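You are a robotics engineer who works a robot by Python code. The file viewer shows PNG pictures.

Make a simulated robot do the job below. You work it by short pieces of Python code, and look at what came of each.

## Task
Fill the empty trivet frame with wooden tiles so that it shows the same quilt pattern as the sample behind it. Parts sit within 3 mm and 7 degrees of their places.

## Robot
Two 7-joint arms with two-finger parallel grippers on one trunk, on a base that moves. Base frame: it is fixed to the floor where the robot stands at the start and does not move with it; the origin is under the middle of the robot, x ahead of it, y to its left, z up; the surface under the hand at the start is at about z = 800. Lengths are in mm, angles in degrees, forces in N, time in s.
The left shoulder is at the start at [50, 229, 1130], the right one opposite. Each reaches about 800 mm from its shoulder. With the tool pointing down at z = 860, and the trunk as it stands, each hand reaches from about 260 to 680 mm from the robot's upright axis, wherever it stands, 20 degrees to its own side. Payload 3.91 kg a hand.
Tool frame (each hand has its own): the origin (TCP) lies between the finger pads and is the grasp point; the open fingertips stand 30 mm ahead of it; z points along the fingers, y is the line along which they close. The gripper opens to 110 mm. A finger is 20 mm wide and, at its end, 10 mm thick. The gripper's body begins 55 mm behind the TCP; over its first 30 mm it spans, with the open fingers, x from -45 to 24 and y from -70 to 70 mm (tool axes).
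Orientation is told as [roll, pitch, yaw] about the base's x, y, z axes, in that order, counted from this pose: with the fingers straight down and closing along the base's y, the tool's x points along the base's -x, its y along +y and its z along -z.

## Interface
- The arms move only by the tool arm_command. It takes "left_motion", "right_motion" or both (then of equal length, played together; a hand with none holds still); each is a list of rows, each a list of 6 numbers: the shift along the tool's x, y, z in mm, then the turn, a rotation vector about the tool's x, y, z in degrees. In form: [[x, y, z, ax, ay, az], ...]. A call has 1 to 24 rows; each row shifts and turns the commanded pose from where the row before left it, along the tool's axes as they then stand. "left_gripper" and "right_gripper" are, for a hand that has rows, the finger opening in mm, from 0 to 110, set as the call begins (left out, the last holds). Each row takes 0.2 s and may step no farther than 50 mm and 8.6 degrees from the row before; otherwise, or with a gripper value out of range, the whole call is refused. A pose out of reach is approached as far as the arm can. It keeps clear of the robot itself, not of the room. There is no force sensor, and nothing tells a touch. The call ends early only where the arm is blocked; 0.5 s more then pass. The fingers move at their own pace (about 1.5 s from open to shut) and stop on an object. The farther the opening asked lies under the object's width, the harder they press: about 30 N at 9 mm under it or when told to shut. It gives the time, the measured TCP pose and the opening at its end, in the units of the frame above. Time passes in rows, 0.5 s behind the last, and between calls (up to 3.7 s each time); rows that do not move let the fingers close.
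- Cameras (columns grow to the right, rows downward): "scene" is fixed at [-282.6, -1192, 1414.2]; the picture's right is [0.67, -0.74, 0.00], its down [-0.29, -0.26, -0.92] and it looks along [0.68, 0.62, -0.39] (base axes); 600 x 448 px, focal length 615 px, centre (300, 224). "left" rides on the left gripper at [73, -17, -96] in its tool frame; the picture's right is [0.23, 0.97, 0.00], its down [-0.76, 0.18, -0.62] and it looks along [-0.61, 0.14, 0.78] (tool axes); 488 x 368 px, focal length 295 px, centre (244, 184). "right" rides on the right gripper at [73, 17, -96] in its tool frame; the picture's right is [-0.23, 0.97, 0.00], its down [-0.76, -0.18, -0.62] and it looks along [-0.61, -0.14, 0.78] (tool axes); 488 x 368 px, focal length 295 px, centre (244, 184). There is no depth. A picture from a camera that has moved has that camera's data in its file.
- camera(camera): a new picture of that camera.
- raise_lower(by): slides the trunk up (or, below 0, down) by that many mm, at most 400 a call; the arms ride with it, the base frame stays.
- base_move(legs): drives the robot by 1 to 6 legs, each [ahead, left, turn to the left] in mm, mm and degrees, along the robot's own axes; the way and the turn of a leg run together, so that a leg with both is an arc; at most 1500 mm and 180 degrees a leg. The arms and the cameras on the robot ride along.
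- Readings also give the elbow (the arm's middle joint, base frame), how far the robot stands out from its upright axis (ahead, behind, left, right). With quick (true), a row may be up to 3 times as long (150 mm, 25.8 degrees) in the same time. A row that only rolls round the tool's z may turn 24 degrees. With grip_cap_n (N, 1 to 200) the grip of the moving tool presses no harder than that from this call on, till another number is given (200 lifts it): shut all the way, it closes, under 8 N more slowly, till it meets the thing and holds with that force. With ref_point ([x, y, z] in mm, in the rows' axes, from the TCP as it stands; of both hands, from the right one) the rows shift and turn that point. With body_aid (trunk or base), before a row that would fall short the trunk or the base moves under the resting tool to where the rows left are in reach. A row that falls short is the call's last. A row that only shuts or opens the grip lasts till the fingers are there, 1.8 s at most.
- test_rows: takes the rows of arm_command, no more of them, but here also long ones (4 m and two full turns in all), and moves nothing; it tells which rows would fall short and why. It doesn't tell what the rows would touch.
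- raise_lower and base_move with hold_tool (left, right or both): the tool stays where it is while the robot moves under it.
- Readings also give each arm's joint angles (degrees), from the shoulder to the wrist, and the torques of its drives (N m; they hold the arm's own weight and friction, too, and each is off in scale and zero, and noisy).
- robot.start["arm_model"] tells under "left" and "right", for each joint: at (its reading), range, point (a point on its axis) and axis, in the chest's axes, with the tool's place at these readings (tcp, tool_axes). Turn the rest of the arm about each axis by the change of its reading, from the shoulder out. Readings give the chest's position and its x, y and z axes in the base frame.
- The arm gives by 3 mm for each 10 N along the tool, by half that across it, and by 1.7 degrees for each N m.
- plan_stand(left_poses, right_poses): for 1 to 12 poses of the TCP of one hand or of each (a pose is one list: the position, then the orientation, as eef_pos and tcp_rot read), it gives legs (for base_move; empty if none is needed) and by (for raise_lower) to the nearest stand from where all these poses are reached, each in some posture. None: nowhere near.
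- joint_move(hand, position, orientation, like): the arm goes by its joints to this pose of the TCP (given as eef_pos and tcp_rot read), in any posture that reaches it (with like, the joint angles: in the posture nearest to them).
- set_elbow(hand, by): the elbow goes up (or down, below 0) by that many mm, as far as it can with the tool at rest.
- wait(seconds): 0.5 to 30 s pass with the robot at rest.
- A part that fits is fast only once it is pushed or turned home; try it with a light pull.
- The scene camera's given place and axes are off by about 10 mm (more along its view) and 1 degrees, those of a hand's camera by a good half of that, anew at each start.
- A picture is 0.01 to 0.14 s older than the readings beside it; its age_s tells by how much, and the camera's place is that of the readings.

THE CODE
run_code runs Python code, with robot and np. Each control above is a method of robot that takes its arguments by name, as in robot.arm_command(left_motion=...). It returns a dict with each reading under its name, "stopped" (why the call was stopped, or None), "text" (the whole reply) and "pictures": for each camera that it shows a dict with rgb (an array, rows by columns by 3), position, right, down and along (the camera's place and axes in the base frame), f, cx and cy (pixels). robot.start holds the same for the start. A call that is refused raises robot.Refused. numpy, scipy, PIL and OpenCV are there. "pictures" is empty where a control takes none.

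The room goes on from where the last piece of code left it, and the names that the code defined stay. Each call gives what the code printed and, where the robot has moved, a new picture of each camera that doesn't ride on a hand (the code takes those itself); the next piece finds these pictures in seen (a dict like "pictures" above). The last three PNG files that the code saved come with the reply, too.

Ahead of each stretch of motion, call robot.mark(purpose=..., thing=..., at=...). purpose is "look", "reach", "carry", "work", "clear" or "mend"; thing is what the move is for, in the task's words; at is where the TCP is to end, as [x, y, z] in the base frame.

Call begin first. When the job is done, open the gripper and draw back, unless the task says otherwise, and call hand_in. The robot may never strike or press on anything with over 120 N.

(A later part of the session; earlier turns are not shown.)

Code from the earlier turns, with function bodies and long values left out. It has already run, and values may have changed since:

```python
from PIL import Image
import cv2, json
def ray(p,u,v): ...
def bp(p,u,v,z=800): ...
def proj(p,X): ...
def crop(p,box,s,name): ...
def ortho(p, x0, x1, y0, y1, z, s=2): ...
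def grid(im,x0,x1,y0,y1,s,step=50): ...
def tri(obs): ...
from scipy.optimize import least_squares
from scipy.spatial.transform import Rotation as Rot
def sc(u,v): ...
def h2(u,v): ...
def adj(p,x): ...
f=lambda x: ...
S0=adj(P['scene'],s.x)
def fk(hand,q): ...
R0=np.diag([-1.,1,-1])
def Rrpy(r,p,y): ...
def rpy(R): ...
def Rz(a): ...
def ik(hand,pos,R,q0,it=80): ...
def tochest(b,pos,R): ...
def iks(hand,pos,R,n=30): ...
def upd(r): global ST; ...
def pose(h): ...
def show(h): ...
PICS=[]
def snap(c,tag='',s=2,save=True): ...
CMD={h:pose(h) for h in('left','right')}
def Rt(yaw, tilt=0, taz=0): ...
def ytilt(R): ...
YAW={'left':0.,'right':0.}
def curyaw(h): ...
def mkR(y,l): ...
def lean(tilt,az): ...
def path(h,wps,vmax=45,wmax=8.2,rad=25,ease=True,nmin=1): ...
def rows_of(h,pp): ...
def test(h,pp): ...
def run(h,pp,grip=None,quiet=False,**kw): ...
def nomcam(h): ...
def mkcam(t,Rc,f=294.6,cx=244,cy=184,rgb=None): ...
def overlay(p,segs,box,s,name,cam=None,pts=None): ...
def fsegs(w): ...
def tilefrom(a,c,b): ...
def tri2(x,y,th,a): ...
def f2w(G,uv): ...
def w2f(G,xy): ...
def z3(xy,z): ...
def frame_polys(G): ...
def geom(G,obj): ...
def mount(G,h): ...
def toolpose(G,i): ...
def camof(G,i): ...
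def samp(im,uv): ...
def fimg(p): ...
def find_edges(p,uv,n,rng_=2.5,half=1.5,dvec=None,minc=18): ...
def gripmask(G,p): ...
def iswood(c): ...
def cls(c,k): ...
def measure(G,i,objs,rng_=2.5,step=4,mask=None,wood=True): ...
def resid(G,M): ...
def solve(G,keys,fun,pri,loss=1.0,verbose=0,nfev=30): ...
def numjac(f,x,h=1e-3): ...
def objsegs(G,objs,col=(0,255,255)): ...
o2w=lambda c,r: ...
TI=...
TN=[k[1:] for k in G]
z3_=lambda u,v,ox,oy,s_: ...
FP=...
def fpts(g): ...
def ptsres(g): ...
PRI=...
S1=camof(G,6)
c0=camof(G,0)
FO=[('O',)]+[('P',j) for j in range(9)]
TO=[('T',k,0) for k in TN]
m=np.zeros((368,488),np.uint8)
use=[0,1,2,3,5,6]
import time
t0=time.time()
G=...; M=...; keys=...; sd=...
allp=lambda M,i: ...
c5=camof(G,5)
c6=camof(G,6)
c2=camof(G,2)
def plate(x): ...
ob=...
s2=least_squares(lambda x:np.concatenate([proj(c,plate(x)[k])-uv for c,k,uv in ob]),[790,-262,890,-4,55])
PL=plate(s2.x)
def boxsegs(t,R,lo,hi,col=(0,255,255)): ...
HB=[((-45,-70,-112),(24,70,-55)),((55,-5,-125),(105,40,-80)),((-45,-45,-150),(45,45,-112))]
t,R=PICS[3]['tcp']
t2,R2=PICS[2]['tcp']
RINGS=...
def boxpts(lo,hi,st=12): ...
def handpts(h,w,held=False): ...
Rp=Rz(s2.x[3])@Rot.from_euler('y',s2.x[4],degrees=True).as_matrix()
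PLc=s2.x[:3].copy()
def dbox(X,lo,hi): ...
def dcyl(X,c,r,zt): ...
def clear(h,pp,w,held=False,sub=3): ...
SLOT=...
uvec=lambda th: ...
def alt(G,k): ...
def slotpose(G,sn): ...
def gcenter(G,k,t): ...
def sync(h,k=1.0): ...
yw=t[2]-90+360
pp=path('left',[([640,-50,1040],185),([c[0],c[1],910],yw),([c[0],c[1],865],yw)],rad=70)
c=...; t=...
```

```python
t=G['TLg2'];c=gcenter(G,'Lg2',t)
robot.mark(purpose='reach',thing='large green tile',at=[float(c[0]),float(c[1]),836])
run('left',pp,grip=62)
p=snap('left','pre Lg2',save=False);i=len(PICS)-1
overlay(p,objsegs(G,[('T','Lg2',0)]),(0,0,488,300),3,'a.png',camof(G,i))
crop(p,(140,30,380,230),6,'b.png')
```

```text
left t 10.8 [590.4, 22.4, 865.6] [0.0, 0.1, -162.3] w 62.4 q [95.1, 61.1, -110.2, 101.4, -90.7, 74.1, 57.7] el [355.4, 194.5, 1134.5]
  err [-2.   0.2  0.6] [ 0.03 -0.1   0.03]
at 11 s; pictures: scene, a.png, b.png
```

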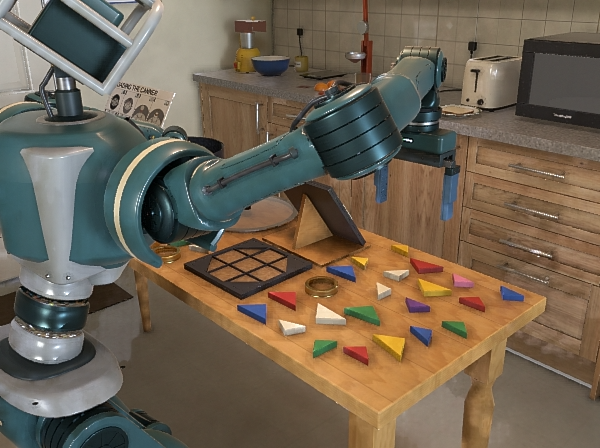

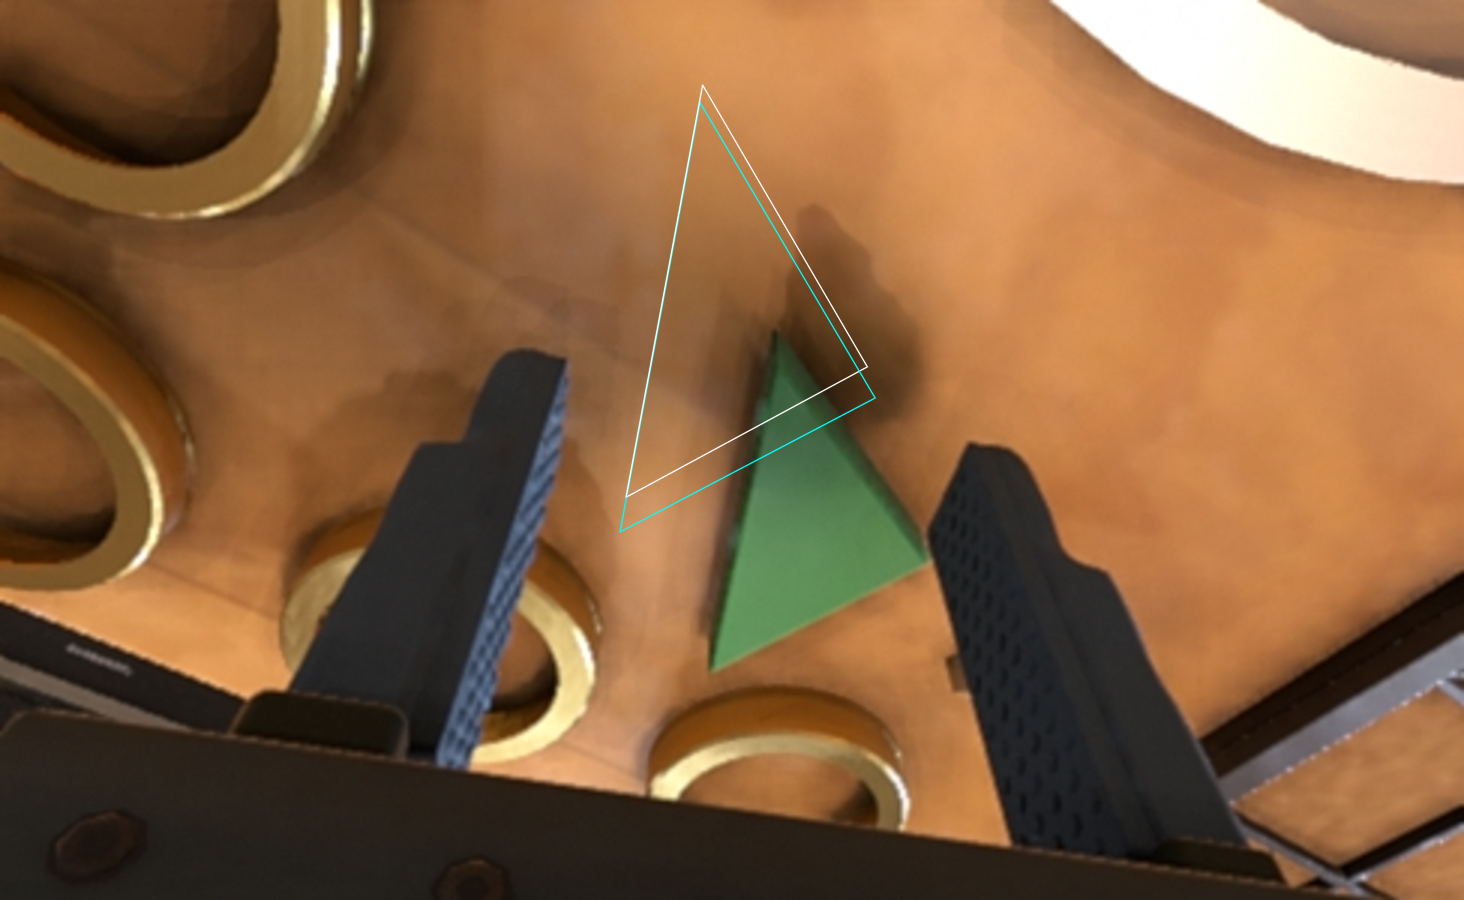

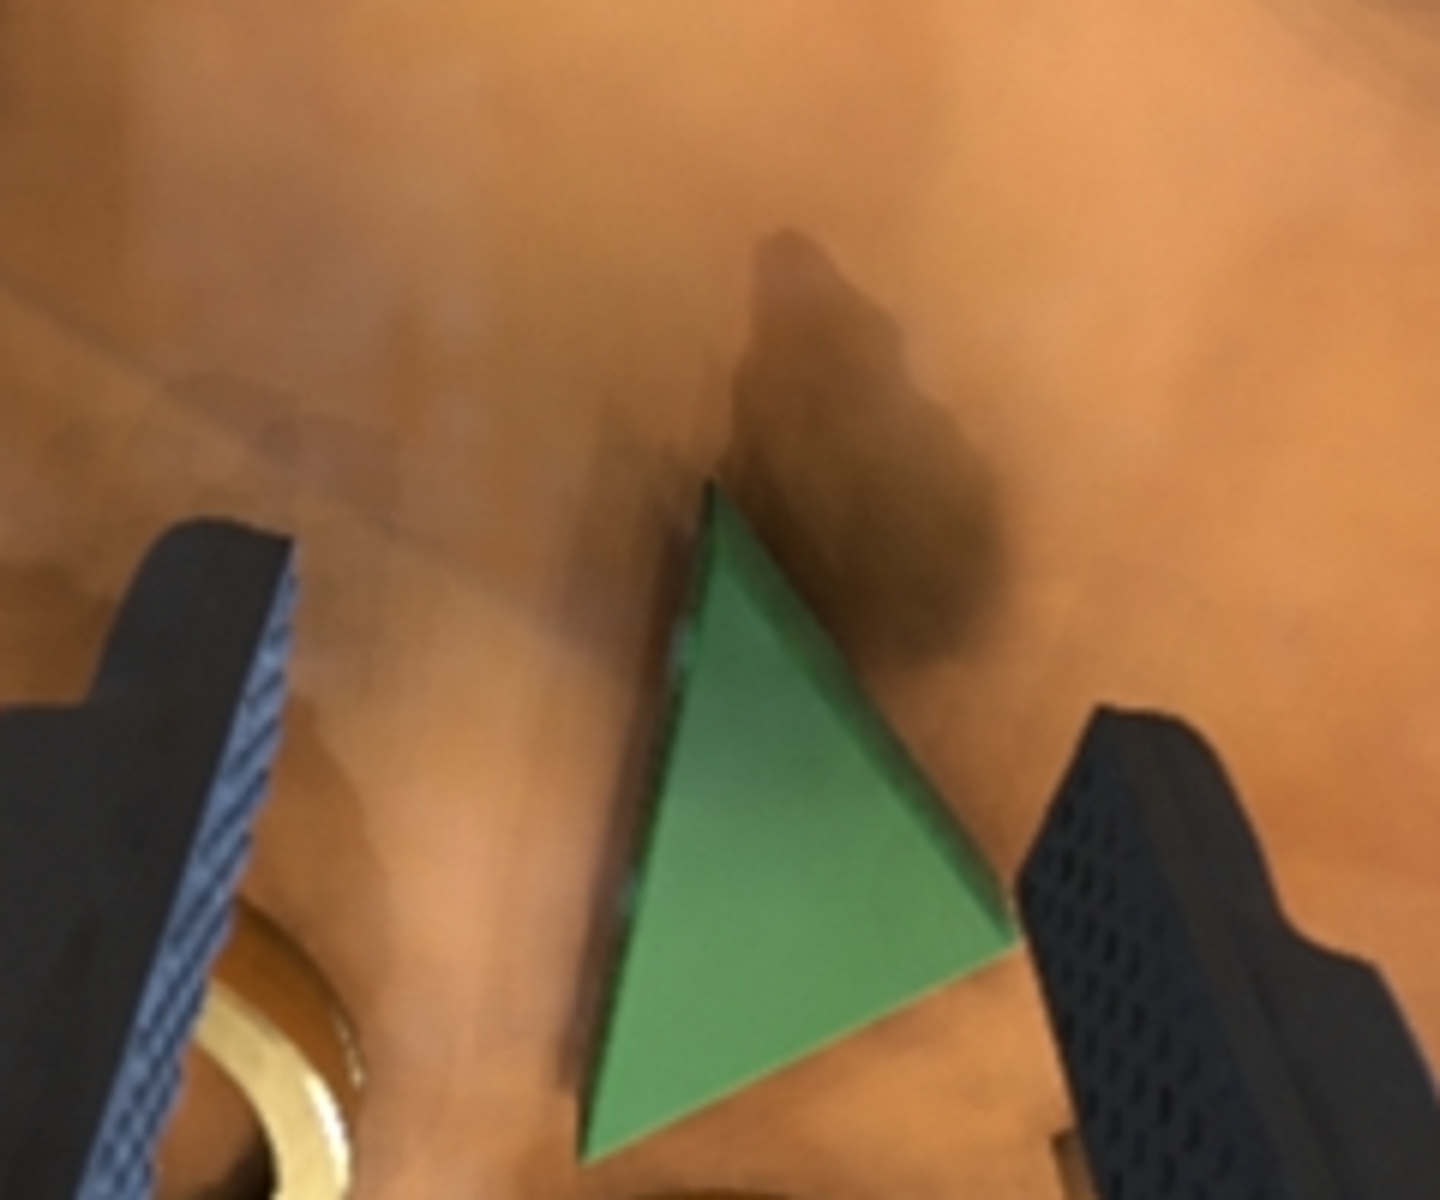

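```python
cam=camof(G,i)
an=np.linspace(0,2*np.pi,25)
segs=objsegs(G,FO+[('T','Lg2',0),('T','sw4',0)])
for c_ in RINGS:
    Q=c_+np.c_[35*np.cos(an),35*np.sin(an),0*an];segs+=[(Q[j],Q[j+1],(255,0,255)) for j in range(24)]
overlay(p,segs,(0,0,488,368),3,'a.png',cam)
print(cam['position'],p['position'],p['age_s'],p['tcp'])
print([bp(cam,*z3_(u,v,0,0,3),811) for u,v in[(778,365),(930,563),(712,673)]], geom(G,('T','Lg2',0))[0])
ps=snap('scene','',save=False)
crop(ps,(120,190,260,290),8,'b.png');crop(PICS[6],(120,190,260,290),8,'c.png')
```

```text
[653.72  64.56 955.66] [654.3  61.8 959.6] 0.026 (array([590.4,  22.4, 865.6]), array([[ 0.95,  0.3 ,  0.  ],
       [ 0.3 , -0.95,  0.  ],
       [ 0.  , -0.  , -1.  ]]))
[array([595.32,  21.43, 811.  ]), array([573.03, -30.59, 811.  ]), array([520.62,  -7.54, 811.  ])] [[546.77  29.3  810.53]
 [598.66   2.48 810.53]
 [625.48  54.37 810.53]]
at 11 s; pictures: a.png, b.png, c.png
```

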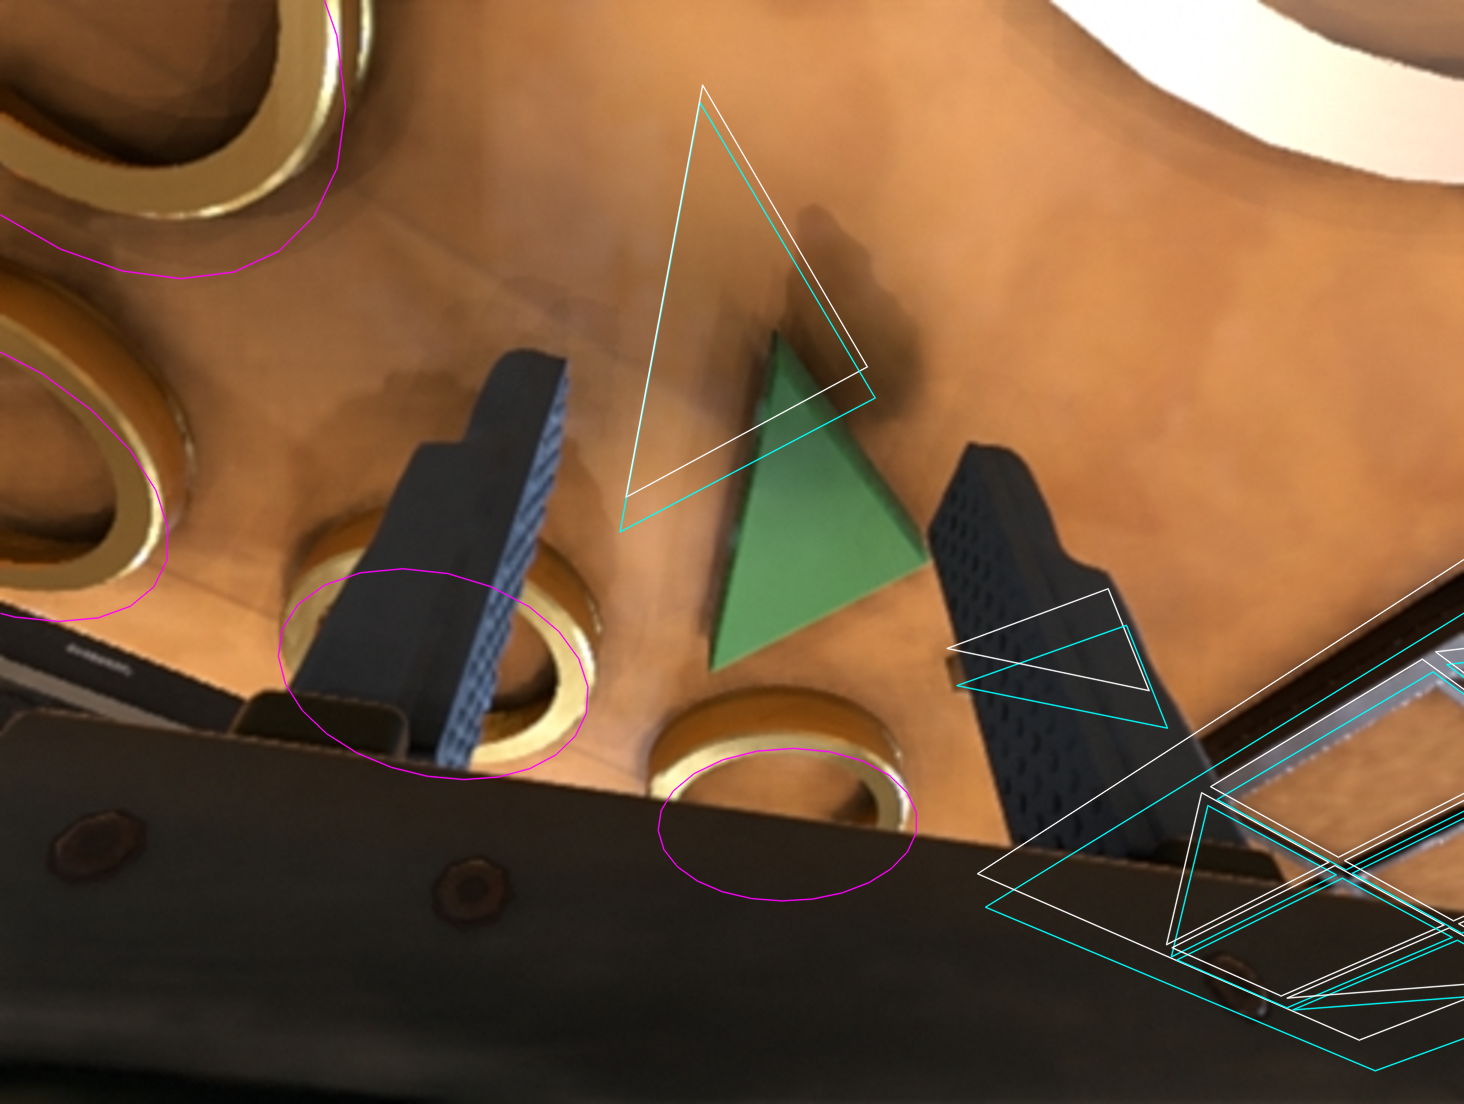

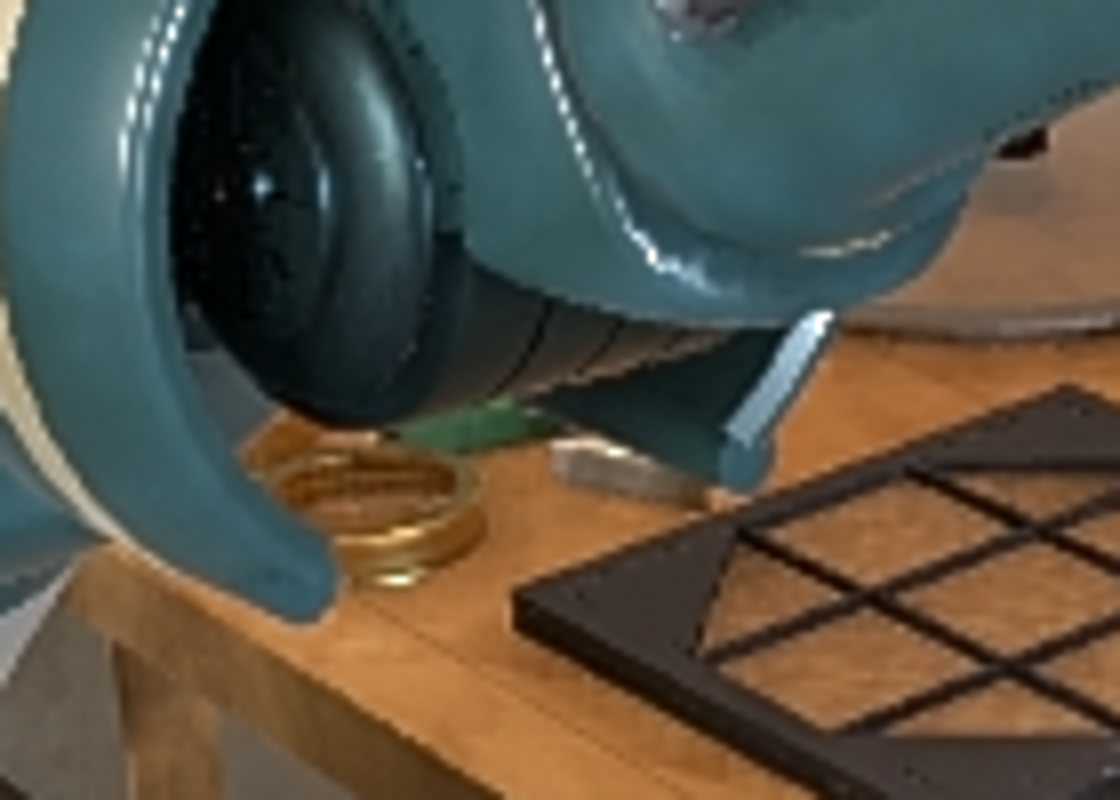

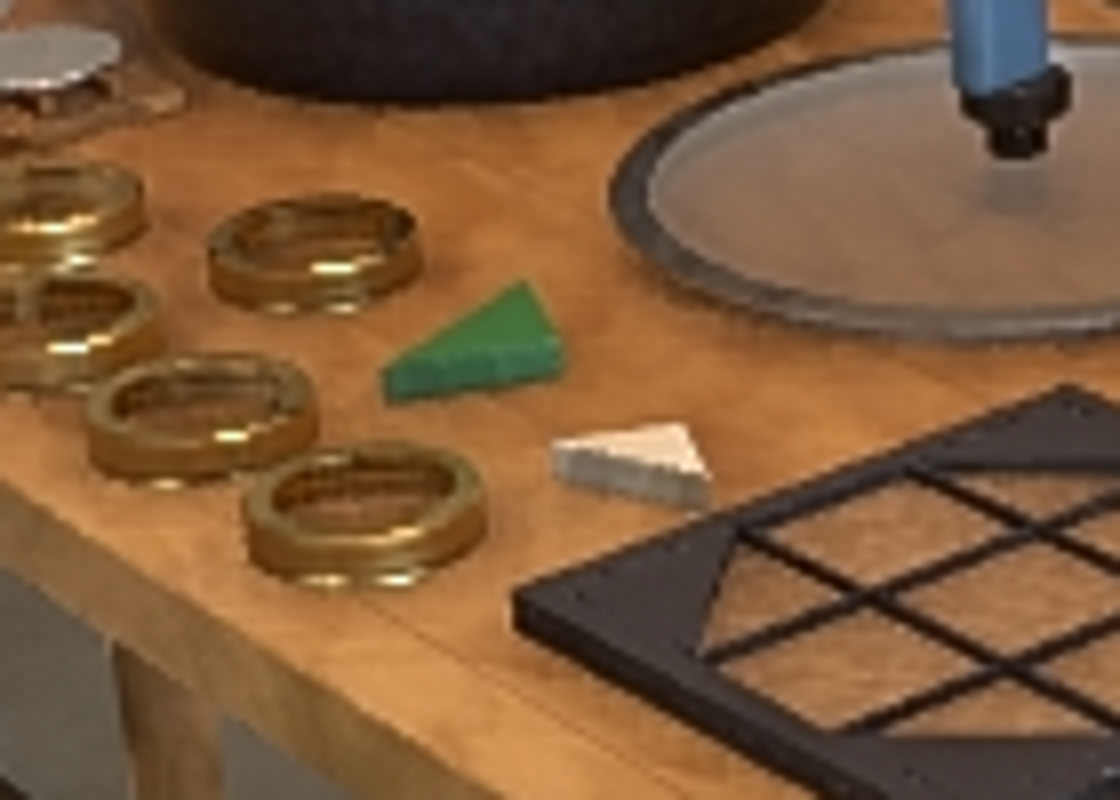

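```python
src2=r'''
def hframe(G,i):
    t,R=toolpose(G,i);return t,R@R0.T
def geom(G,obj):
    z0=G['z0'][0];th=G['TD'][2]
    if obj[0]=='T':
        k=obj[1];t=G['T'+k];xy=tri2(*t[:3],alt(G,k));zb=z0+(G['FD'][6] if obj[2] else 0)
        top,bot=z3(xy,zb+th),z3(xy,zb)
        if len(t)>3:
            c=bot.mean(0);Q=Rot.from_rotvec(np.radians([t[4],t[5],0])).as_matrix()
            top=(top-c)@Q.T+c+[0,0,t[3]];bot=(bot-c)@Q.T+c+[0,0,t[3]]
        return top,bot
    if obj[0]=='H':
        k=obj[1];t=G['H'+k];xy=tri2(*t[:3],alt(G,k));top,bot=z3(xy,0.),z3(xy,-th)
        Q=Rot.from_rotvec(np.radians([t[4],t[5],0])).as_matrix();o,R=hframe(G,obj[2]);d=np.array([0,0,-30+t[3]])
        return (top@Q.T+d)@R.T+o,(bot@Q.T+d)@R.T+o
    out,pk=frame_polys(G)
    if obj[0]=='O': return z3(out,z0+G['FD'][5]),z3(out,z0)
    return z3(pk[obj[1]],z0+G['FD'][5]),z3(pk[obj[1]],z0+G['FD'][6])
def planes(top,bot):
    n=len(top);N=[];D=[];up=top[0]-bot[0];up=up/np.linalg.norm(up)
    for e in range(n):
        o=np.cross(top[(e+1)%n]-top[e],up);o/=np.linalg.norm(o);N.append(o);D.append(o@top[e])
    N+=[up,-up];D+=[up@top[0],-up@bot[0]]
    return np.array(N),np.array(D)
def hits(C,X,pl):
    N,D=pl;d=(X-C)@N.T;s=D-N@C
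    with np.errstate(divide='ignore',invalid='ignore'): t=s/d
    tin=np.where(d<0,t,-np.inf).max(1);tout=np.where(d>0,t,np.inf).min(1)
    return (tin<tout)&(tin<.997)&(tout>0)
def gripmask(G,p):
    if p['cam']=='scene': return np.zeros(p['rgb'].shape[:2],np.uint8)
    h=p['cam'];cam=mkcam(*mount(G,h),294.6,243.5,183.5);m=np.zeros((368,488),np.uint8);w=p.get('w',110)
    for s in(-1,1):
        for (za,zb,th,xx) in((30,3,10.5,10.3),(8,-50,16,11)):
            V=np.array([[x,s*(w/2+y),z] for x in(-xx,xx) for y in(-.3,th) for z in(za,zb)])
            cv2.fillConvexPoly(m,cv2.convexHull(np.round(proj(cam,V)).astype(np.int32)),1)
    b=[[0,232],[488,297],[488,368],[0,368]] if h=='left' else [[0,277],[488,207],[488,368],[0,368]]
    cv2.fillPoly(m,[np.array(b,np.int32)],1)
    return cv2.dilate(m,np.ones((7,7),np.uint8))
def cls(c,k):
    r,g,b=c[...,0]+1e-3,c[...,1]+1e-3,c[...,2]+1e-3
    return {'b':(b>r*1.2)&(b>g*1.1),'r':r>g*1.75,'g':(g>r*1.03)&(g>b*1.1),'y':(b<g*.56)&(r<g*1.55),'w':(b>g*.58)&(r<g*1.36)&(r>g*.95),'p':(b>g*1.0),'F':(b>g*.62)&(r<g*1.55)&(b<g*1.5)&(g<r*1.15)}[k]
NULLW={'b':[.5,.15,-.85],'g':[.55,-.83,0],'r':[-.5,.85,0.05],'y':[0,-.5,.87],'w':[.36,-.02,-.93],'p':[.3,.2,-.93]}
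def linefit(s,off,tol):
    best=None
    n=len(s)
    if n<3: return None
    for a in range(n):
        for b in range(a+1,n,max(1,n//8)):
            k=(off[b]-off[a])/(s[b]-s[a])
            if abs(k)>.12: continue
            r=np.abs(off-off[a]-k*(s-s[a]));sc=np.maximum(0,1-(r/tol)**2).sum()
            if best is None or sc>best[0]: best=(sc,r<tol)
    if best is None or best[1].sum()<max(3,.45*n): return None
    return best[1]
def measure(G,i,objs,occ=None,rng_=2.5,step=3,raw=None,coarse=False):
    p=PICS[i];cam=camof(G,i);C=cam['position'];M=[];H,W=p['rgb'].shape[:2]
    gm=gripmask(G,p)
    if 'mask' in p: gm=gm|p['mask']
    occ=[o for o in (objs if occ is None else occ) if o[0] in 'TH']
    pls={o:planes(*geom(G,o)) for o in occ}
    for obj in objs:
        top,bot=geom(G,obj);n=len(top)
        if ((top-C)@cam['along']).min()<25: continue
        up=top[0]-bot[0];up/=np.linalg.norm(up);tile=obj[0] in 'TH';kc=obj[1][1] if tile else 'F'
        for e in range(n):
            A,B=top[e],top[(e+1)%n];out=np.cross(B-A,up);out/=np.linalg.norm(out)
            if obj[0]=='P': out=-out
            vis=(C-A)@out>0
            a,b=proj(cam,A),proj(cam,B);L=np.linalg.norm(b-a)
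            if L<10: continue
            t=(b-a)/L;wpx=abs(np.array([-t[1],t[0]])@(proj(cam,(A+B)/2)-proj(cam,(bot[e]+bot[(e+1)%n])/2)))
            if not vis: levels=[(0,0.)]
            elif not tile: levels=[(1,.1)]
            elif wpx<4: levels=[(0,.45*wpx)] if kc!='w' or wpx>1.5 else [(1,.4*wpx)]
            else: levels=[(0,.15)]+([(1,.2)] if not(obj[0]=='T' and obj[2]) else [])
            for lv,extra in levels:
                Pq=(top,bot)[lv];A,B=Pq[e],Pq[(e+1)%n];a,b=proj(cam,A),proj(cam,B);L=np.linalg.norm(b-a)
                t=(b-a)/L;nn=np.array([-t[1],t[0]]);mid=(A+B)/2
                sdir=-up if (vis and lv==0 and wpx>=4) else out
                if nn@(proj(cam,mid+sdir)-proj(cam,mid))<0: nn=-nn
                mg=max(3.5,.08*L) if obj[0]!='P' else max(5,.1*L)
                s=np.arange(mg,L-mg+.01,step)
                if len(s)<3: continue
                uv=a+s[:,None]*t;wa,wb=(A-C)@cam['along'],(B-C)@cam['along'];f=s/L;f=f*wa/(f*wa+(1-f)*wb);X=A+f[:,None]*(B-A)
                k=(uv[:,0]>5)&(uv[:,0]<W-6)&(uv[:,1]>5)&(uv[:,1]<H-6)
                s,uv,X=s[k],uv[k],X[k]
                if len(s)<3: continue
                k=gm[np.round(uv[:,1]).astype(int),np.round(uv[:,0]).astype(int)]==0
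                mm=(wa+wb)/2/cam['f'];n3=(cam['right']*nn[0]+cam['down']*nn[1])*mm
                for o,pl in pls.items():
                    if o==obj: continue
                    for dd in ((-2.5,0,2.5) if (not tile or lv==1) else (-2,0)): k&=~hits(C,X+dd*n3,pl)
                s,uv=s[k],uv[k]
                if len(s)<3: continue
                rg=rng_
                if tile and vis and wpx>=4: rg=min(rg,max(1.5,wpx*.5))
                if not tile: rg=min(rg,max(1.5,2.5/mm))
                inner=tile and vis and lv==0 and wpx>=4
                if not tile: dv=np.array([.9,.42,-.1])
                elif inner: dv=None
                elif lv==1 or coarse or kc=='y' and obj[0]=='T' and not obj[2]: dv=np.array(NULLW[kc])
                else: dv=None
                if dv is not None: dv=dv/np.linalg.norm(dv)
                off,ok,ci,co=find_edges(p,uv,nn,rg,dvec=dv,minc=4)
                ok&=cls(ci,kc)
                if not tile: ok&=(co[:,0]>co[:,2]*1.5)&(co[:,1]>co[:,2]*1.15)&(co[:,0]<co[:,1]*2.1)&(co[:,0]>co[:,1]*1.2)
                if inner: ok&=cls(co,kc)|(co.sum(1)<ci.sum(1)*.6)
                if ok.sum()<3: continue
                con=np.linalg.norm(ci-co,axis=1) if dv is None else np.abs((ci-co)@dv)
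                s,uv,off,con=s[ok],uv[ok],off[ok],con[ok]
                k=linefit(s,off,.55)
                if k is None: continue
                s,uv,off,con=s[k],uv[k],off[k],con[k]
                if raw is not None: raw+=list(uv+off[:,None]*nn)
                pf=np.polyfit(s,off,1);se=s.mean()+np.array([-1,1])*s.std()
                sig=np.sqrt(.15**2+extra**2+(3/np.median(con))**2+.35**2/(len(s)/2))
                M.append((i,obj,e,lv,a+se[:,None]*t+np.polyval(pf,se)[:,None]*nn,nn,sig*1.2))
    return M
def resid(G,M,w=True):
    cams={};geo={};out=[]
    for i,obj,e,lv,uv,nn,sig in M:
        if i not in cams: cams[i]=camof(G,i)
        if obj not in geo: geo[obj]=geom(G,obj)
        Pq=geo[obj][lv];ab=proj(cams[i],Pq[[e,(e+1)%len(Pq)]]);t=ab[1]-ab[0];t/=np.hypot(*t);n=np.array([-t[1],t[0]])
        if n@nn<0:n=-n
        out.append((uv-ab[0])@n/(sig if w else 1))
    return np.concatenate(out) if out else np.zeros(0)
def deps(M):
    K=set()
    for m in M:
        i,o=m[:2];K|={'Ms'} if PICS[i]['cam']=='scene' else {'M'+PICS[i]['cam'],'D%d'%i}
        if o[0]=='T': K|={'T'+o[1],'TD','z0'}|({'FD'} if o[2] else set())
        elif o[0]=='H': K|={'H'+o[1],'TD','D%d'%o[2]}
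        else: K|={'F','FD','z0'}
    return K
def gn(G,keys,blocks,iters=3,pri=None,c=2.0):
    """blocks: list of (function of G, keys it depends on, robust)"""
    pri=pri or PRI;G=dict(G);keys=list(dict.fromkeys(keys));sz=np.cumsum([0]+[len(G[k]) for k in keys]);ix={k:np.arange(sz[j],sz[j+1]) for j,k in enumerate(keys)};N=sz[-1]
    for it in range(iters):
        A=np.eye(N)*1e-6;b=np.zeros(N);lin=[]
        for k in keys:
            if k in pri:
                w=1/np.broadcast_to(pri[k][1],G[k].shape)**2;A[ix[k],ix[k]]+=w;b[ix[k]]-=w*(G[k]-pri[k][0])
        for f,dk,rob in blocks:
            r=f(G);ks=[k for k in keys if k in dk]
            if not len(r) or not ks: continue
            J=[]
            for k in ks:
                for j in range(len(G[k])):
                    g=dict(G);g[k]=G[k].copy();g[k][j]+=1e-3;J.append((f(g)-r)/1e-3)
            lin.append((np.array(J).T,r,np.concatenate([ix[k] for k in ks]),rob))
        d=np.zeros(N)
        for inner in range(8):
            A2=A.copy();b2=b.copy()
            for J,r,I,rob in lin:
                rr=r+J@d[I];w=(1/(1+(rr/c)**2) if inner else np.full(len(r),.3)) if rob else np.ones(len(r))
                A2[np.ix_(I,I)]+=J.T@(J*w[:,None]);b2[I]-=J.T@(w*r)
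            d=np.linalg.solve(A2,b2)
        for k in keys: G[k]=G[k]+d[ix[k]]
        if np.abs(d).max()<.03: break
    Cv=np.linalg.inv(A2);sd=np.sqrt(np.diag(Cv))
    return G,{k:sd[ix[k]] for k in keys}
def mblocks(M):
    B={}
    for m in M: B.setdefault((m[0],m[1] if m[1][0] in 'TH' else 'F'),[]).append(m)
    return [((lambda g,Mi=Mi:resid(g,Mi)),deps(Mi),True) for Mi in B.values()]
def allsegs(G,M,objs):
    return objsegs(G,objs)
def blob_tile(G,i,name,near=None):
    """coarse pose of a loose tile: search shift and turn for the best colour overlap"""
    p=PICS[i];cam=camof(G,i);t=G['T'+name];a=alt(G,name);R_=130;s=1.0
    im=cv2.GaussianBlur(p['rgb'],(0,0),.8).astype(np.float32);m=cls(im,name[1])
    if name[1]=='w': m=(im[...,2]>im[...,1]*.68)&(im[...,0]<im[...,1]*1.28)&(im[...,0]>im[...,1])&(im[...,1]>90)
    if name[1]=='y': m=(im[...,2]<im[...,1]*.42)&(im[...,0]<im[...,1]*1.42)
    sc=np.where(gripmask(G,p)>0,0,np.where(m,1.,-1.)).astype(np.float32)
    xs=t[0]+np.arange(-R_,R_+1.);ys=t[1]+np.arange(-R_,R_+1.);X,Y=np.meshgrid(xs,ys,indexing='ij')
    W=np.stack([X,Y,np.full_like(X,G['z0'][0]+G['TD'][2]-2)],-1);uv=proj(cam,W).astype(np.float32);uv[((W-cam['position'])@cam['along'])<10]=-99
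    o=cv2.remap(sc,uv[...,0],uv[...,1],cv2.INTER_LINEAR,borderValue=0);best=None
    for th in t[2]+np.arange(-180,180,3.):
        k=np.zeros((101,101),np.uint8);cv2.fillConvexPoly(k,np.round((tri2(50,50,th,a)[:,::-1])*16).astype(np.int32),1,cv2.LINE_8,4)
        kk=k.astype(np.float32)-.5*(cv2.dilate(k,np.ones((13,13),np.uint8))-cv2.dilate(k,np.ones((5,5),np.uint8)))*(0 if 0 else 1)
        r=cv2.filter2D(o,-1,kk,borderType=cv2.BORDER_CONSTANT)-.6*np.hypot(X-t[0],Y-t[1]);j=np.unravel_index(r.argmax(),r.shape)
        if best is None or r[j]>best[0]: best=(r[j],xs[j[0]],ys[j[1]],th)
    return np.array(best[1:]),best[0]/a**2
'''
exec(src2)
MEAS={};OBJS={}
TO=[('T',k,0) for k in TN]
for j in use: OBJS[j]=FO+TO;MEAS[j]=measure(G,j,OBJS[j],rng_=1.8,step=2.5)
def newpic(j):
    G['D%d'%j]=np.zeros(6);PRI['D%d'%j]=(0,np.array([.6,.6,.6,.1,.1,.1]))
newpic(7)
tb,q=blob_tile(G,7,'Lg2');print(tb,q)
G['TLg2b']=tb;PRI['TLg2b']=(tb.copy(),np.array([10,10,10.]))
OBJS[7]=FO+[('T','Lg2b',0),('T','sw4',0)]
for rg in(5,2.5):
    raw=[];Mk=measure(G,7,[('T','Lg2b',0)],rng_=rg,raw=raw);G,_=gn(G,['TLg2b'],mblocks(Mk))
raw=[];MEAS[7]=measure(G,7,OBJS[7],rng_=2.5,raw=raw)
FP['left']+=[([10,-31.2,30],z3_(296,540,140,30,6)),([10,31.2,30],z3_(1100,705,140,30,6)),([-10,31.2,30],z3_(1014,886,140,30,6))]
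def globalBA(pics=None,iters=2,extra=()):
    global G
    M=sum([MEAS[j] for j in (pics or MEAS)],[]);B=mblocks(M)+[(fpts,{'Mleft','Mright'},True)]+list(extra)
    keys=sorted(set().union(*[b[1] for b in B])&set(G));G,sd=gn(G,keys,B,iters)
    r=resid(G,M);print('n',len(r),'med|r|',np.median(np.abs(r)).round(2),'>3:',(np.abs(r)>3).mean().round(3))
    for k in['Mleft','Mright','F','FD','TD','z0']: print(k,G[k],'+-',sd.get(k))
    return sd
t0=time.time();sd=globalBA();print(time.time()-t0,G['TLg2b'],G['D7'],fpts(G))
overlay(p,objsegs(G,OBJS[7]),(130,80,488,300),4,'a.png',camof(G,7),raw)
```

```text
[558.12   6.83 -69.33] 1.3354033256254412
n 688 med|r| 0.38 >3: 0.026
Mleft [ 0.43 -3.55  6.2   0.32 -0.02  0.43] +- [0.34 0.29 0.43 0.07 0.08 0.09]
Mright [-1.43 -6.81  1.23 -0.2  -0.24 -0.25] +- [0.4  0.4  0.51 0.1  0.1  0.1 ]
F [ 570.13 -244.66   -4.06] +- [0.42 0.37 0.09]
FD [ 63.01   3.   105.19  92.74 125.69  11.01   7.11] +- [0.12 0.12 0.15 0.15 0.2  0.25 0.24]
TD [40.78 28.78 12.3 ] +- [0.17 0.16 0.13]
z0 [798.31] +- [0.76]
3.2439136505126953 [557.1    7.18 -68.94] [ 0.   -0.    0.13 -0.    0.02  0.  ] [ 0.5  -0.56  0.03 -0.24  0.28 -0.13 -0.64  1.81  1.5   0.01 -0.34 -0.63 -0.9   1.88 -0.38 -0.49  0.14  1.12 -0.2  -0.84 -0.87  1.75]
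at 11 s; pictures: a.png
```

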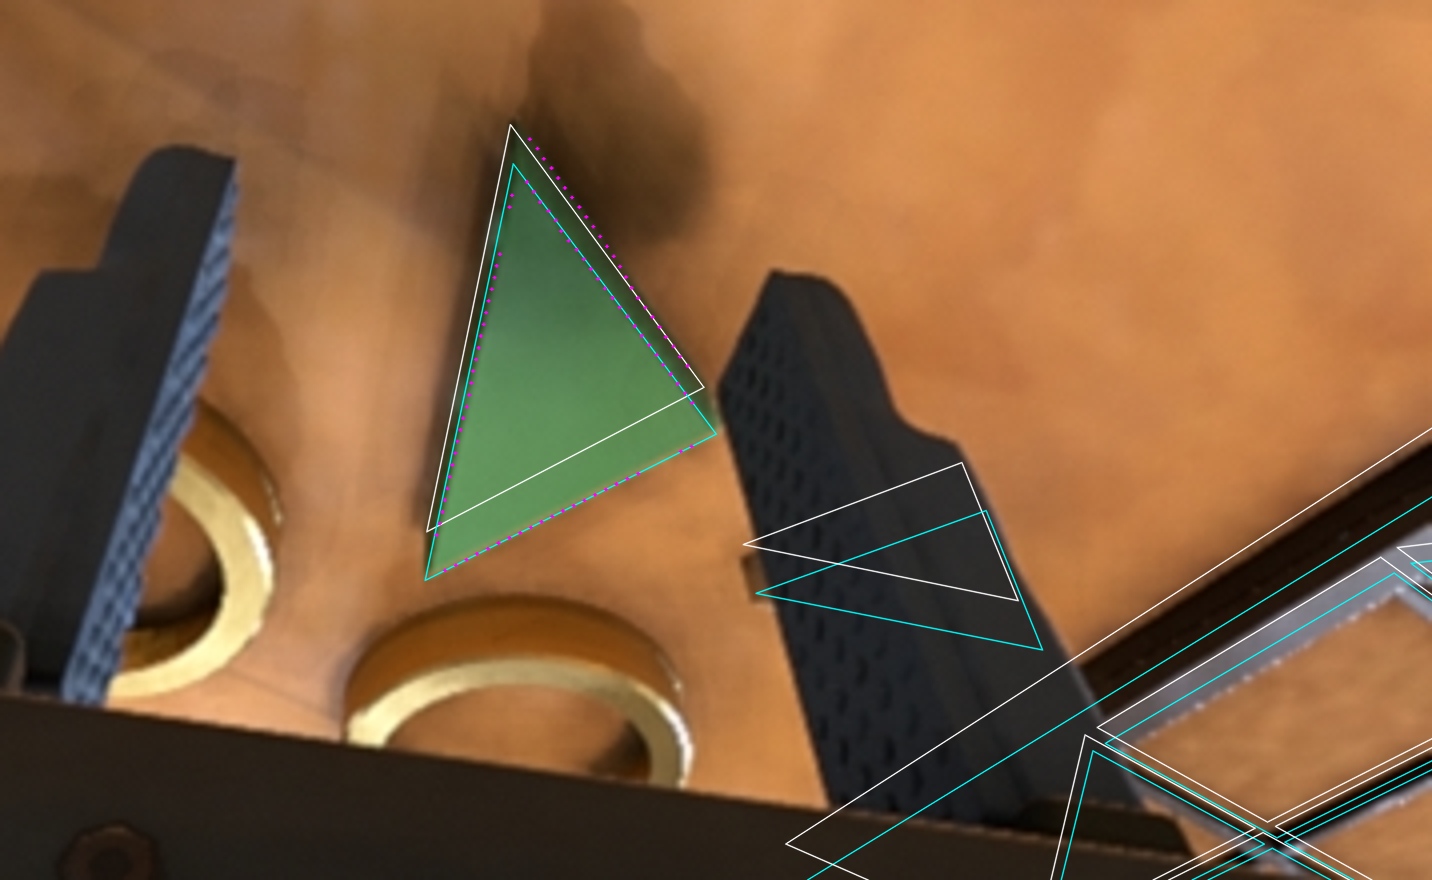

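```python
a=overlay(p,objsegs(G,FO),(390,175,488,300),7,None,camof(G,7),raw)
b=overlay(p,[],(390,175,488,300),7,None)
Image.fromarray(np.concatenate([a,b],1)).save('a.png')
a=overlay(p,objsegs(G,[('T','Lg2b',0)]),(225,100,320,235),7,None,camof(G,7),raw)
b=overlay(p,[],(225,100,320,235),7,None)
Image.fromarray(np.concatenate([a,(255*(b/255.)**.6).astype(np.uint8)],1)).save('b.png')
for m in MEAS[7]: print(m[1:4],resid(G,[m],False),m[6])
```

```text
(('T', 'Lg2b', 0), 0, 0) [-0.02 -0.03] 0.22679268
(('T', 'Lg2b', 0), 1, 0) [-0.15 -0.22] 0.29210812
(('T', 'Lg2b', 0), 1, 1) [0.19 1.67] 0.3601674575863109
(('T', 'Lg2b', 0), 2, 0) [-1.21 -0.73] 1.2881606404891213
at 11 s; pictures: a.png, b.png
```

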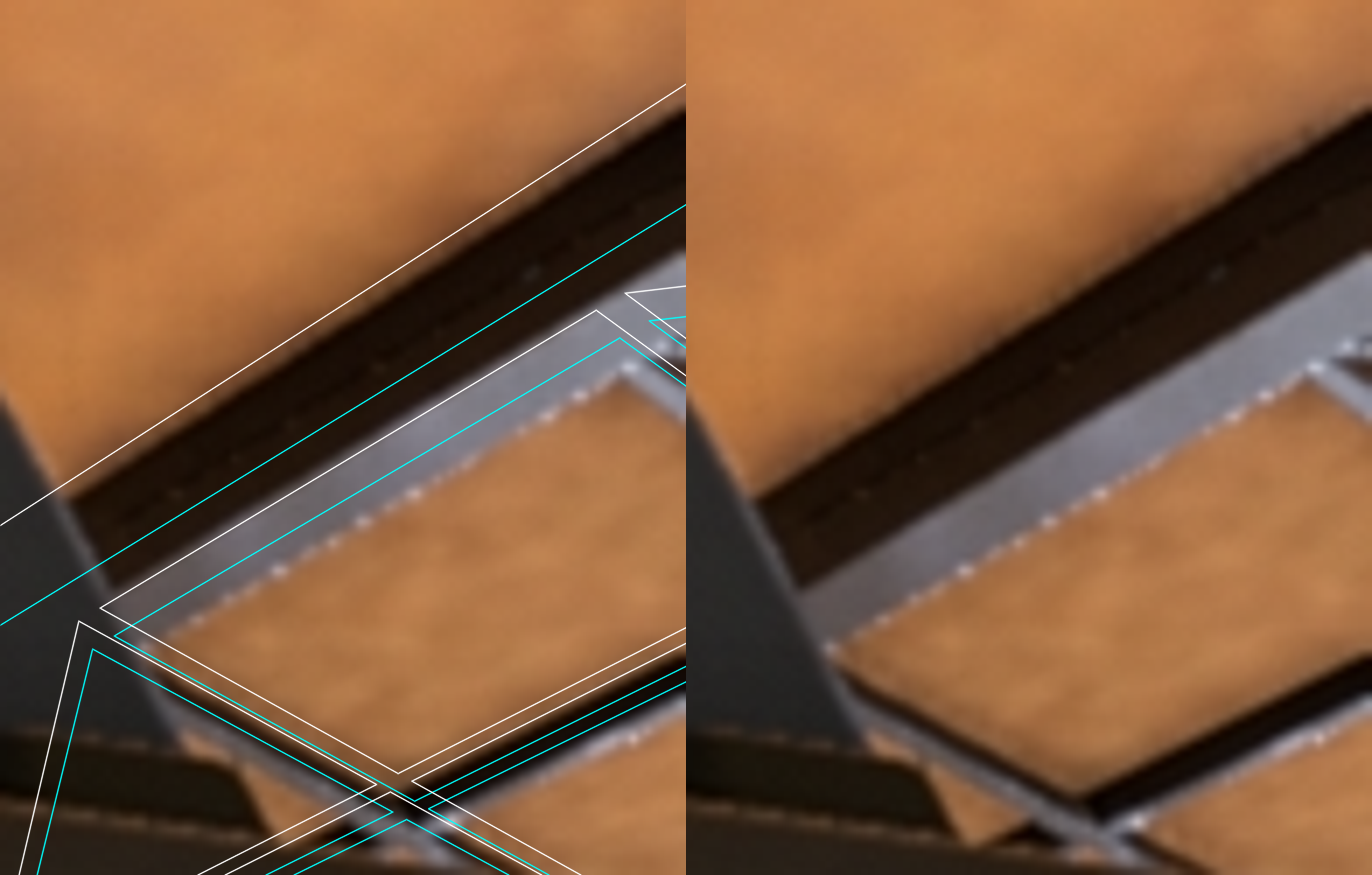

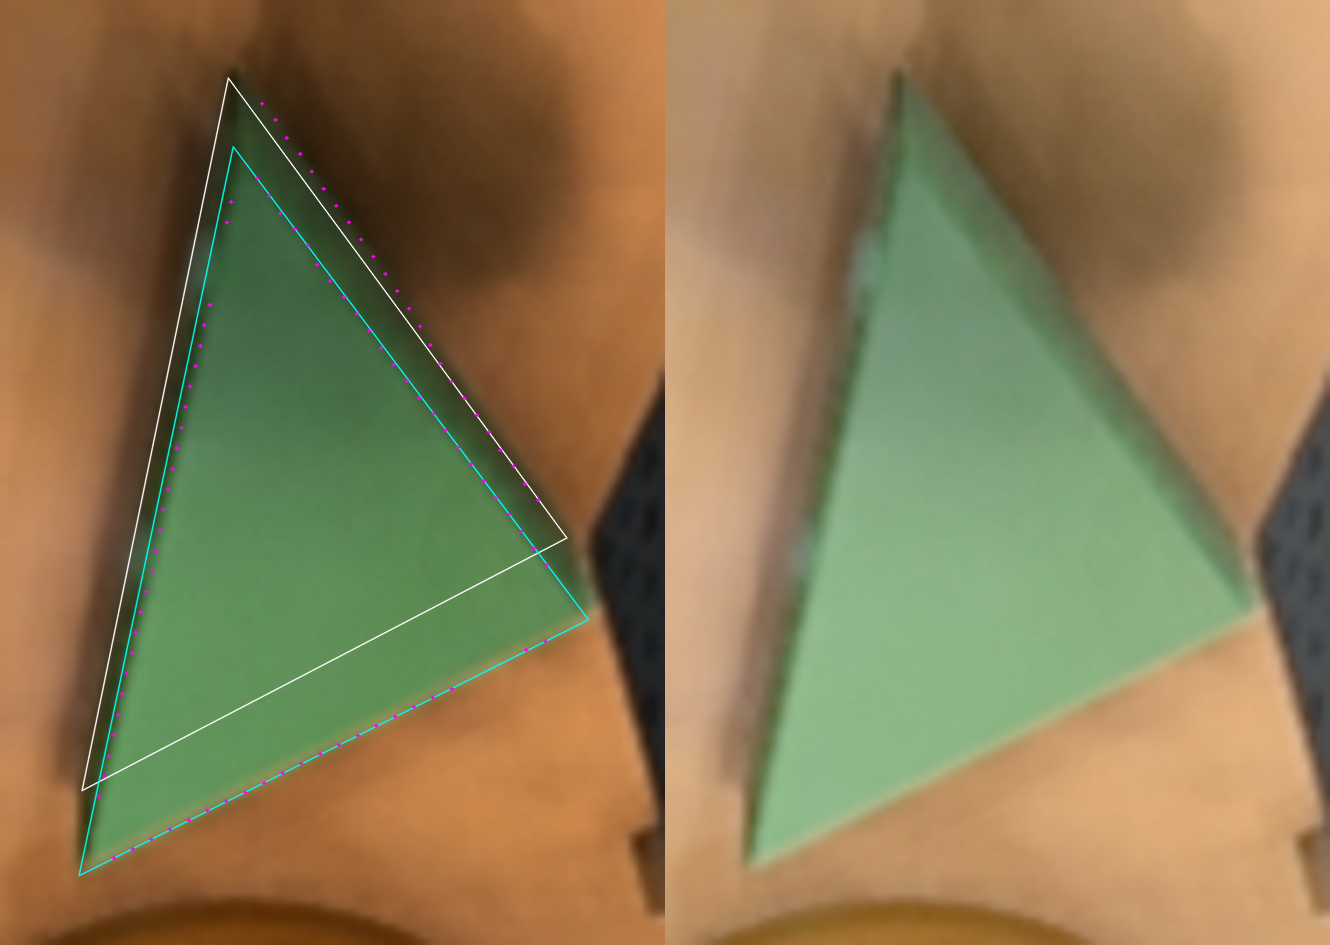

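```python
def straight(p,a,b,rng_=5,dv=None):
    a,b=np.array(a,float),np.array(b,float);L=np.linalg.norm(b-a);t=(b-a)/L;n=np.array([-t[1],t[0]]);s=np.arange(0,L,6.)
    off,ok,ci,co=find_edges(p,a+s[:,None]*t,n,rng_,half=3,minc=8,dvec=dv)
    k=ok.copy()
    for _ in range(4):
        pf=np.polyfit(s[k]/L*2-1,off[k],2);r=off-np.polyval(pf,s/L*2-1);k=ok&(np.abs(r)<max(.4,2*r[k].std()))
    print('sag px',pf[0].round(2),'rms',r[k].std().round(2),k.sum(),len(s),'dist from centre',abs((np.array([244,184])-a)@n).round())
straight(PICS[0],(10,3),(480,162),8)
straight(PICS[0],(5,14),(480,164),8)
straight(PICS[1],(10,75),(470,7),6)
straight(PICS[3],(187,5),(234,228),5)
straight(PICS[0],(80,245),(380,288),5)
crop(PICS[0],(0,0,488,190),3,'a.png');crop(PICS[1],(0,0,488,100),3,'b.png')
```

```text
sag px -4.88 rms 0.99 64 83 dist from centre 96.0
sag px 0.06 rms 0.14 82 84 dist from centre 90.0
sag px 2.08 rms 2.82 78 78 dist from centre 142.0
sag px -0.06 rms 0.06 32 38 dist from centre 19.0
sag px -0.43 rms 0.6 51 51 dist from centre 84.0
at 11 s; pictures: a.png, b.png
```

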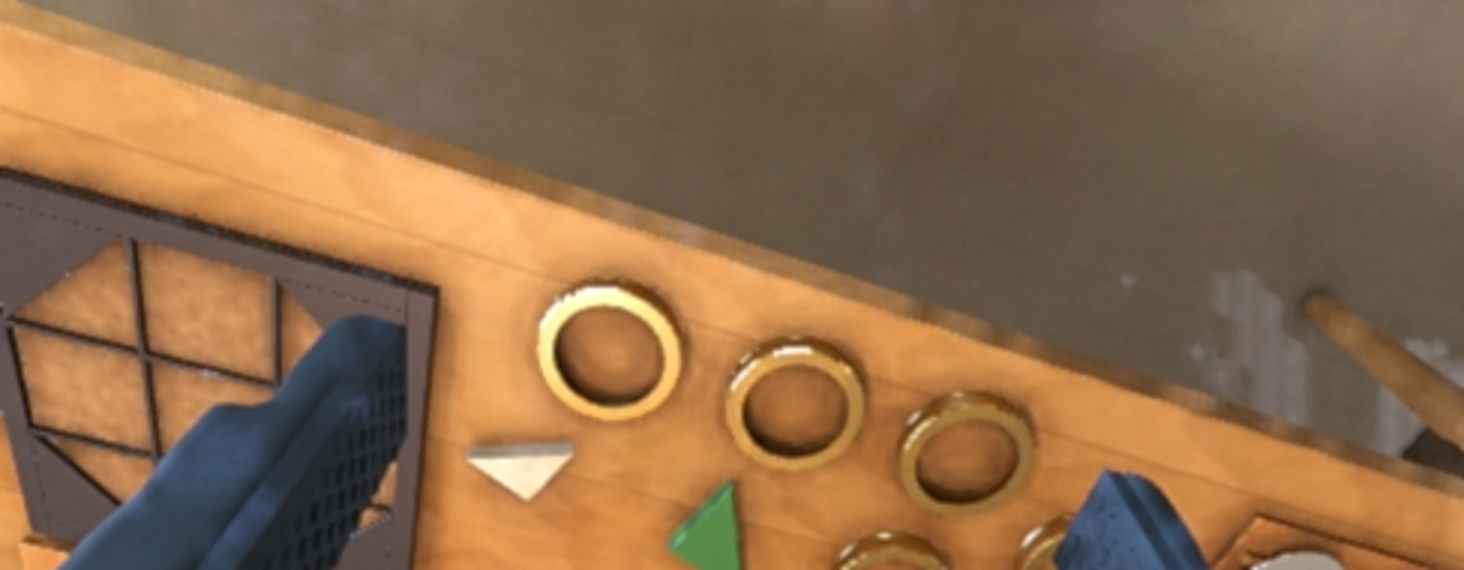

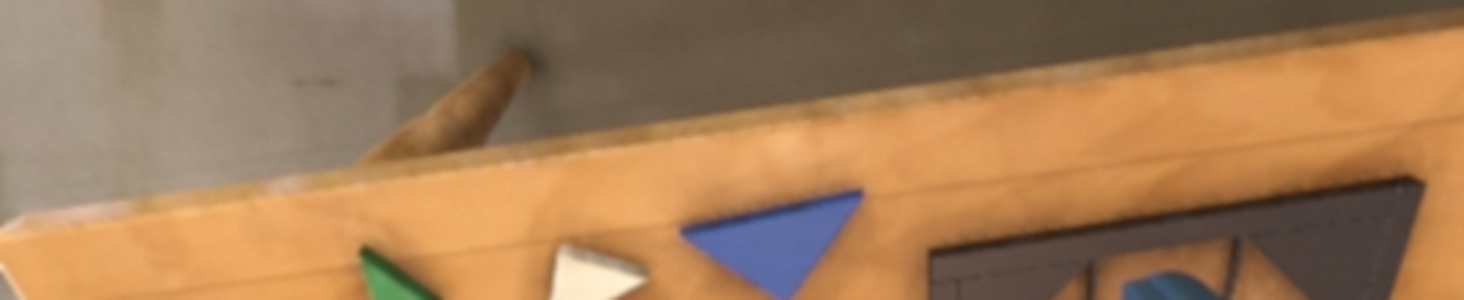

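```python
def xb(g):
    c=camof(g,7);z=g['z0'][0]+g['FD'][5];Pp=g['FD'][0]
    return np.r_[proj(c,np.r_[f2w(g,[-Pp/2,Pp/2]),z])-z3_(432,838,390,175,7),proj(c,np.r_[f2w(g,[Pp/2,93]),z])-z3_(629,367,390,175,7)]/.3
print(xb(G)*.3)
sd=globalBA(extra=[(xb,{'Mleft','D7','F','FD','z0'},False)]);print(G['D7'],xb(G)*.3)
for it in range(2):
    raw=[];MEAS[7]=measure(G,7,OBJS[7],rng_=3,raw=raw)
    sd=globalBA()
for j in MEAS:
    if 'D%d'%j in G: print(j,G['D%d'%j])
print(fpts(G),G['TLg2b'])
for m in MEAS[7]: print(m[1:4],resid(G,[m],False),m[6])
overlay(p,objsegs(G,OBJS[7]),(130,80,488,300),4,'a.png',camof(G,7),raw)
```

```text
[-3.12 -4.01  0.49 -5.6 ]
n 688 med|r| 0.38 >3: 0.026
Mleft [ 0.54 -3.55  5.83  0.41  0.    0.39] +- [0.33 0.3  0.43 0.07 0.08 0.08]
Mright [-1.33 -7.07  1.18 -0.22 -0.29 -0.39] +- [0.4  0.39 0.51 0.1  0.1  0.1 ]
F [ 569.11 -245.17   -3.85] +- [0.35 0.35 0.08]
FD [ 62.62   2.99 104.85  92.47 125.34  11.02   7.05] +- [0.1  0.12 0.14 0.15 0.19 0.25 0.24]
TD [40.65 28.68 12.25] +- [0.16 0.15 0.13]
z0 [800.05] +- [0.67]
[ 0.94  0.89 -0.17  0.11 -0.07 -0.19] [-1.34  0.27  1.01 -0.43]
n 692 med|r| 0.37 >3: 0.026
Mleft [ 0.56 -3.6   6.04  0.38 -0.03  0.34] +- [0.34 0.3  0.43 0.07 0.08 0.08]
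Mright [-1.3  -6.97  1.08 -0.22 -0.27 -0.33] +- [0.4  0.4  0.51 0.1  0.1  0.1 ]
F [ 569.5  -244.82   -3.97] +- [0.37 0.35 0.08]
FD [ 62.91   2.99 105.01  92.58 125.5   11.02   7.13] +- [0.11 0.12 0.13 0.14 0.19 0.25 0.24]
TD [40.7  28.73 12.27] +- [0.16 0.15 0.13]
z0 [799.47] +- [0.66]
n 692 med|r| 0.37 >3: 0.026
Mleft [ 0.55 -3.6   6.03  0.38 -0.03  0.34] +- [0.34 0.3  0.43 0.07 0.08 0.08]
Mright [-1.3  -6.97  1.08 -0.22 -0.27 -0.33] +- [0.4  0.4  0.51 0.1  0.1  0.1 ]
F [ 569.5  -244.82   -3.97] +- [0.37 0.35 0.08]
FD [ 62.91   2.99 105.01  92.58 125.5   11.02   7.13] +- [0.11 0.12 0.13 0.14 0.19 0.25 0.24]
TD [40.7  28.73 12.27] +- [0.16 0.15 0.13]
z0 [799.47] +- [0.66]
0 [-0.2  -0.45  0.3   0.02 -0.01 -0.08]
1 [-0.32  0.23  0.09 -0.03 -0.03 -0.03]
2 [-0.21 -0.41  0.85 -0.03  0.06 -0.04]
3 [ 0.27  0.73 -0.02  0.06  0.03  0.05]
5 [-0.29 -0.24 -0.61 -0.05  0.08  0.08]
7 [ 0.76  0.18 -0.63  0.08 -0.02  0.08]
[ 0.8  -0.59  0.23 -0.34  0.11  0.2  -0.83  2.06  1.69  0.07 -0.41 -0.37 -1.01  2.06 -0.31 -0.77  0.15  0.84 -0.33 -0.78 -1.07  1.74] [559.1    8.59 -68.76]
(('P', 2), 1, 0) [-0.    0.05] 0.23514039380331256
(('P', 2), 2, 1) [-0.13 -0.13] 0.3441142475196235
(('T', 'Lg2b', 0), 0, 0) [-0.02 -0.05] 0.22678164
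(('T', 'Lg2b', 0), 1, 0) [-0.14 -0.26] 0.29294267
(('T', 'Lg2b', 0), 1, 1) [0.15 1.63] 0.36085916533948703
(('T', 'Lg2b', 0), 2, 0) [-1.98 -1.4 ] 1.2570584889582166
at 11 s; pictures: a.png
```

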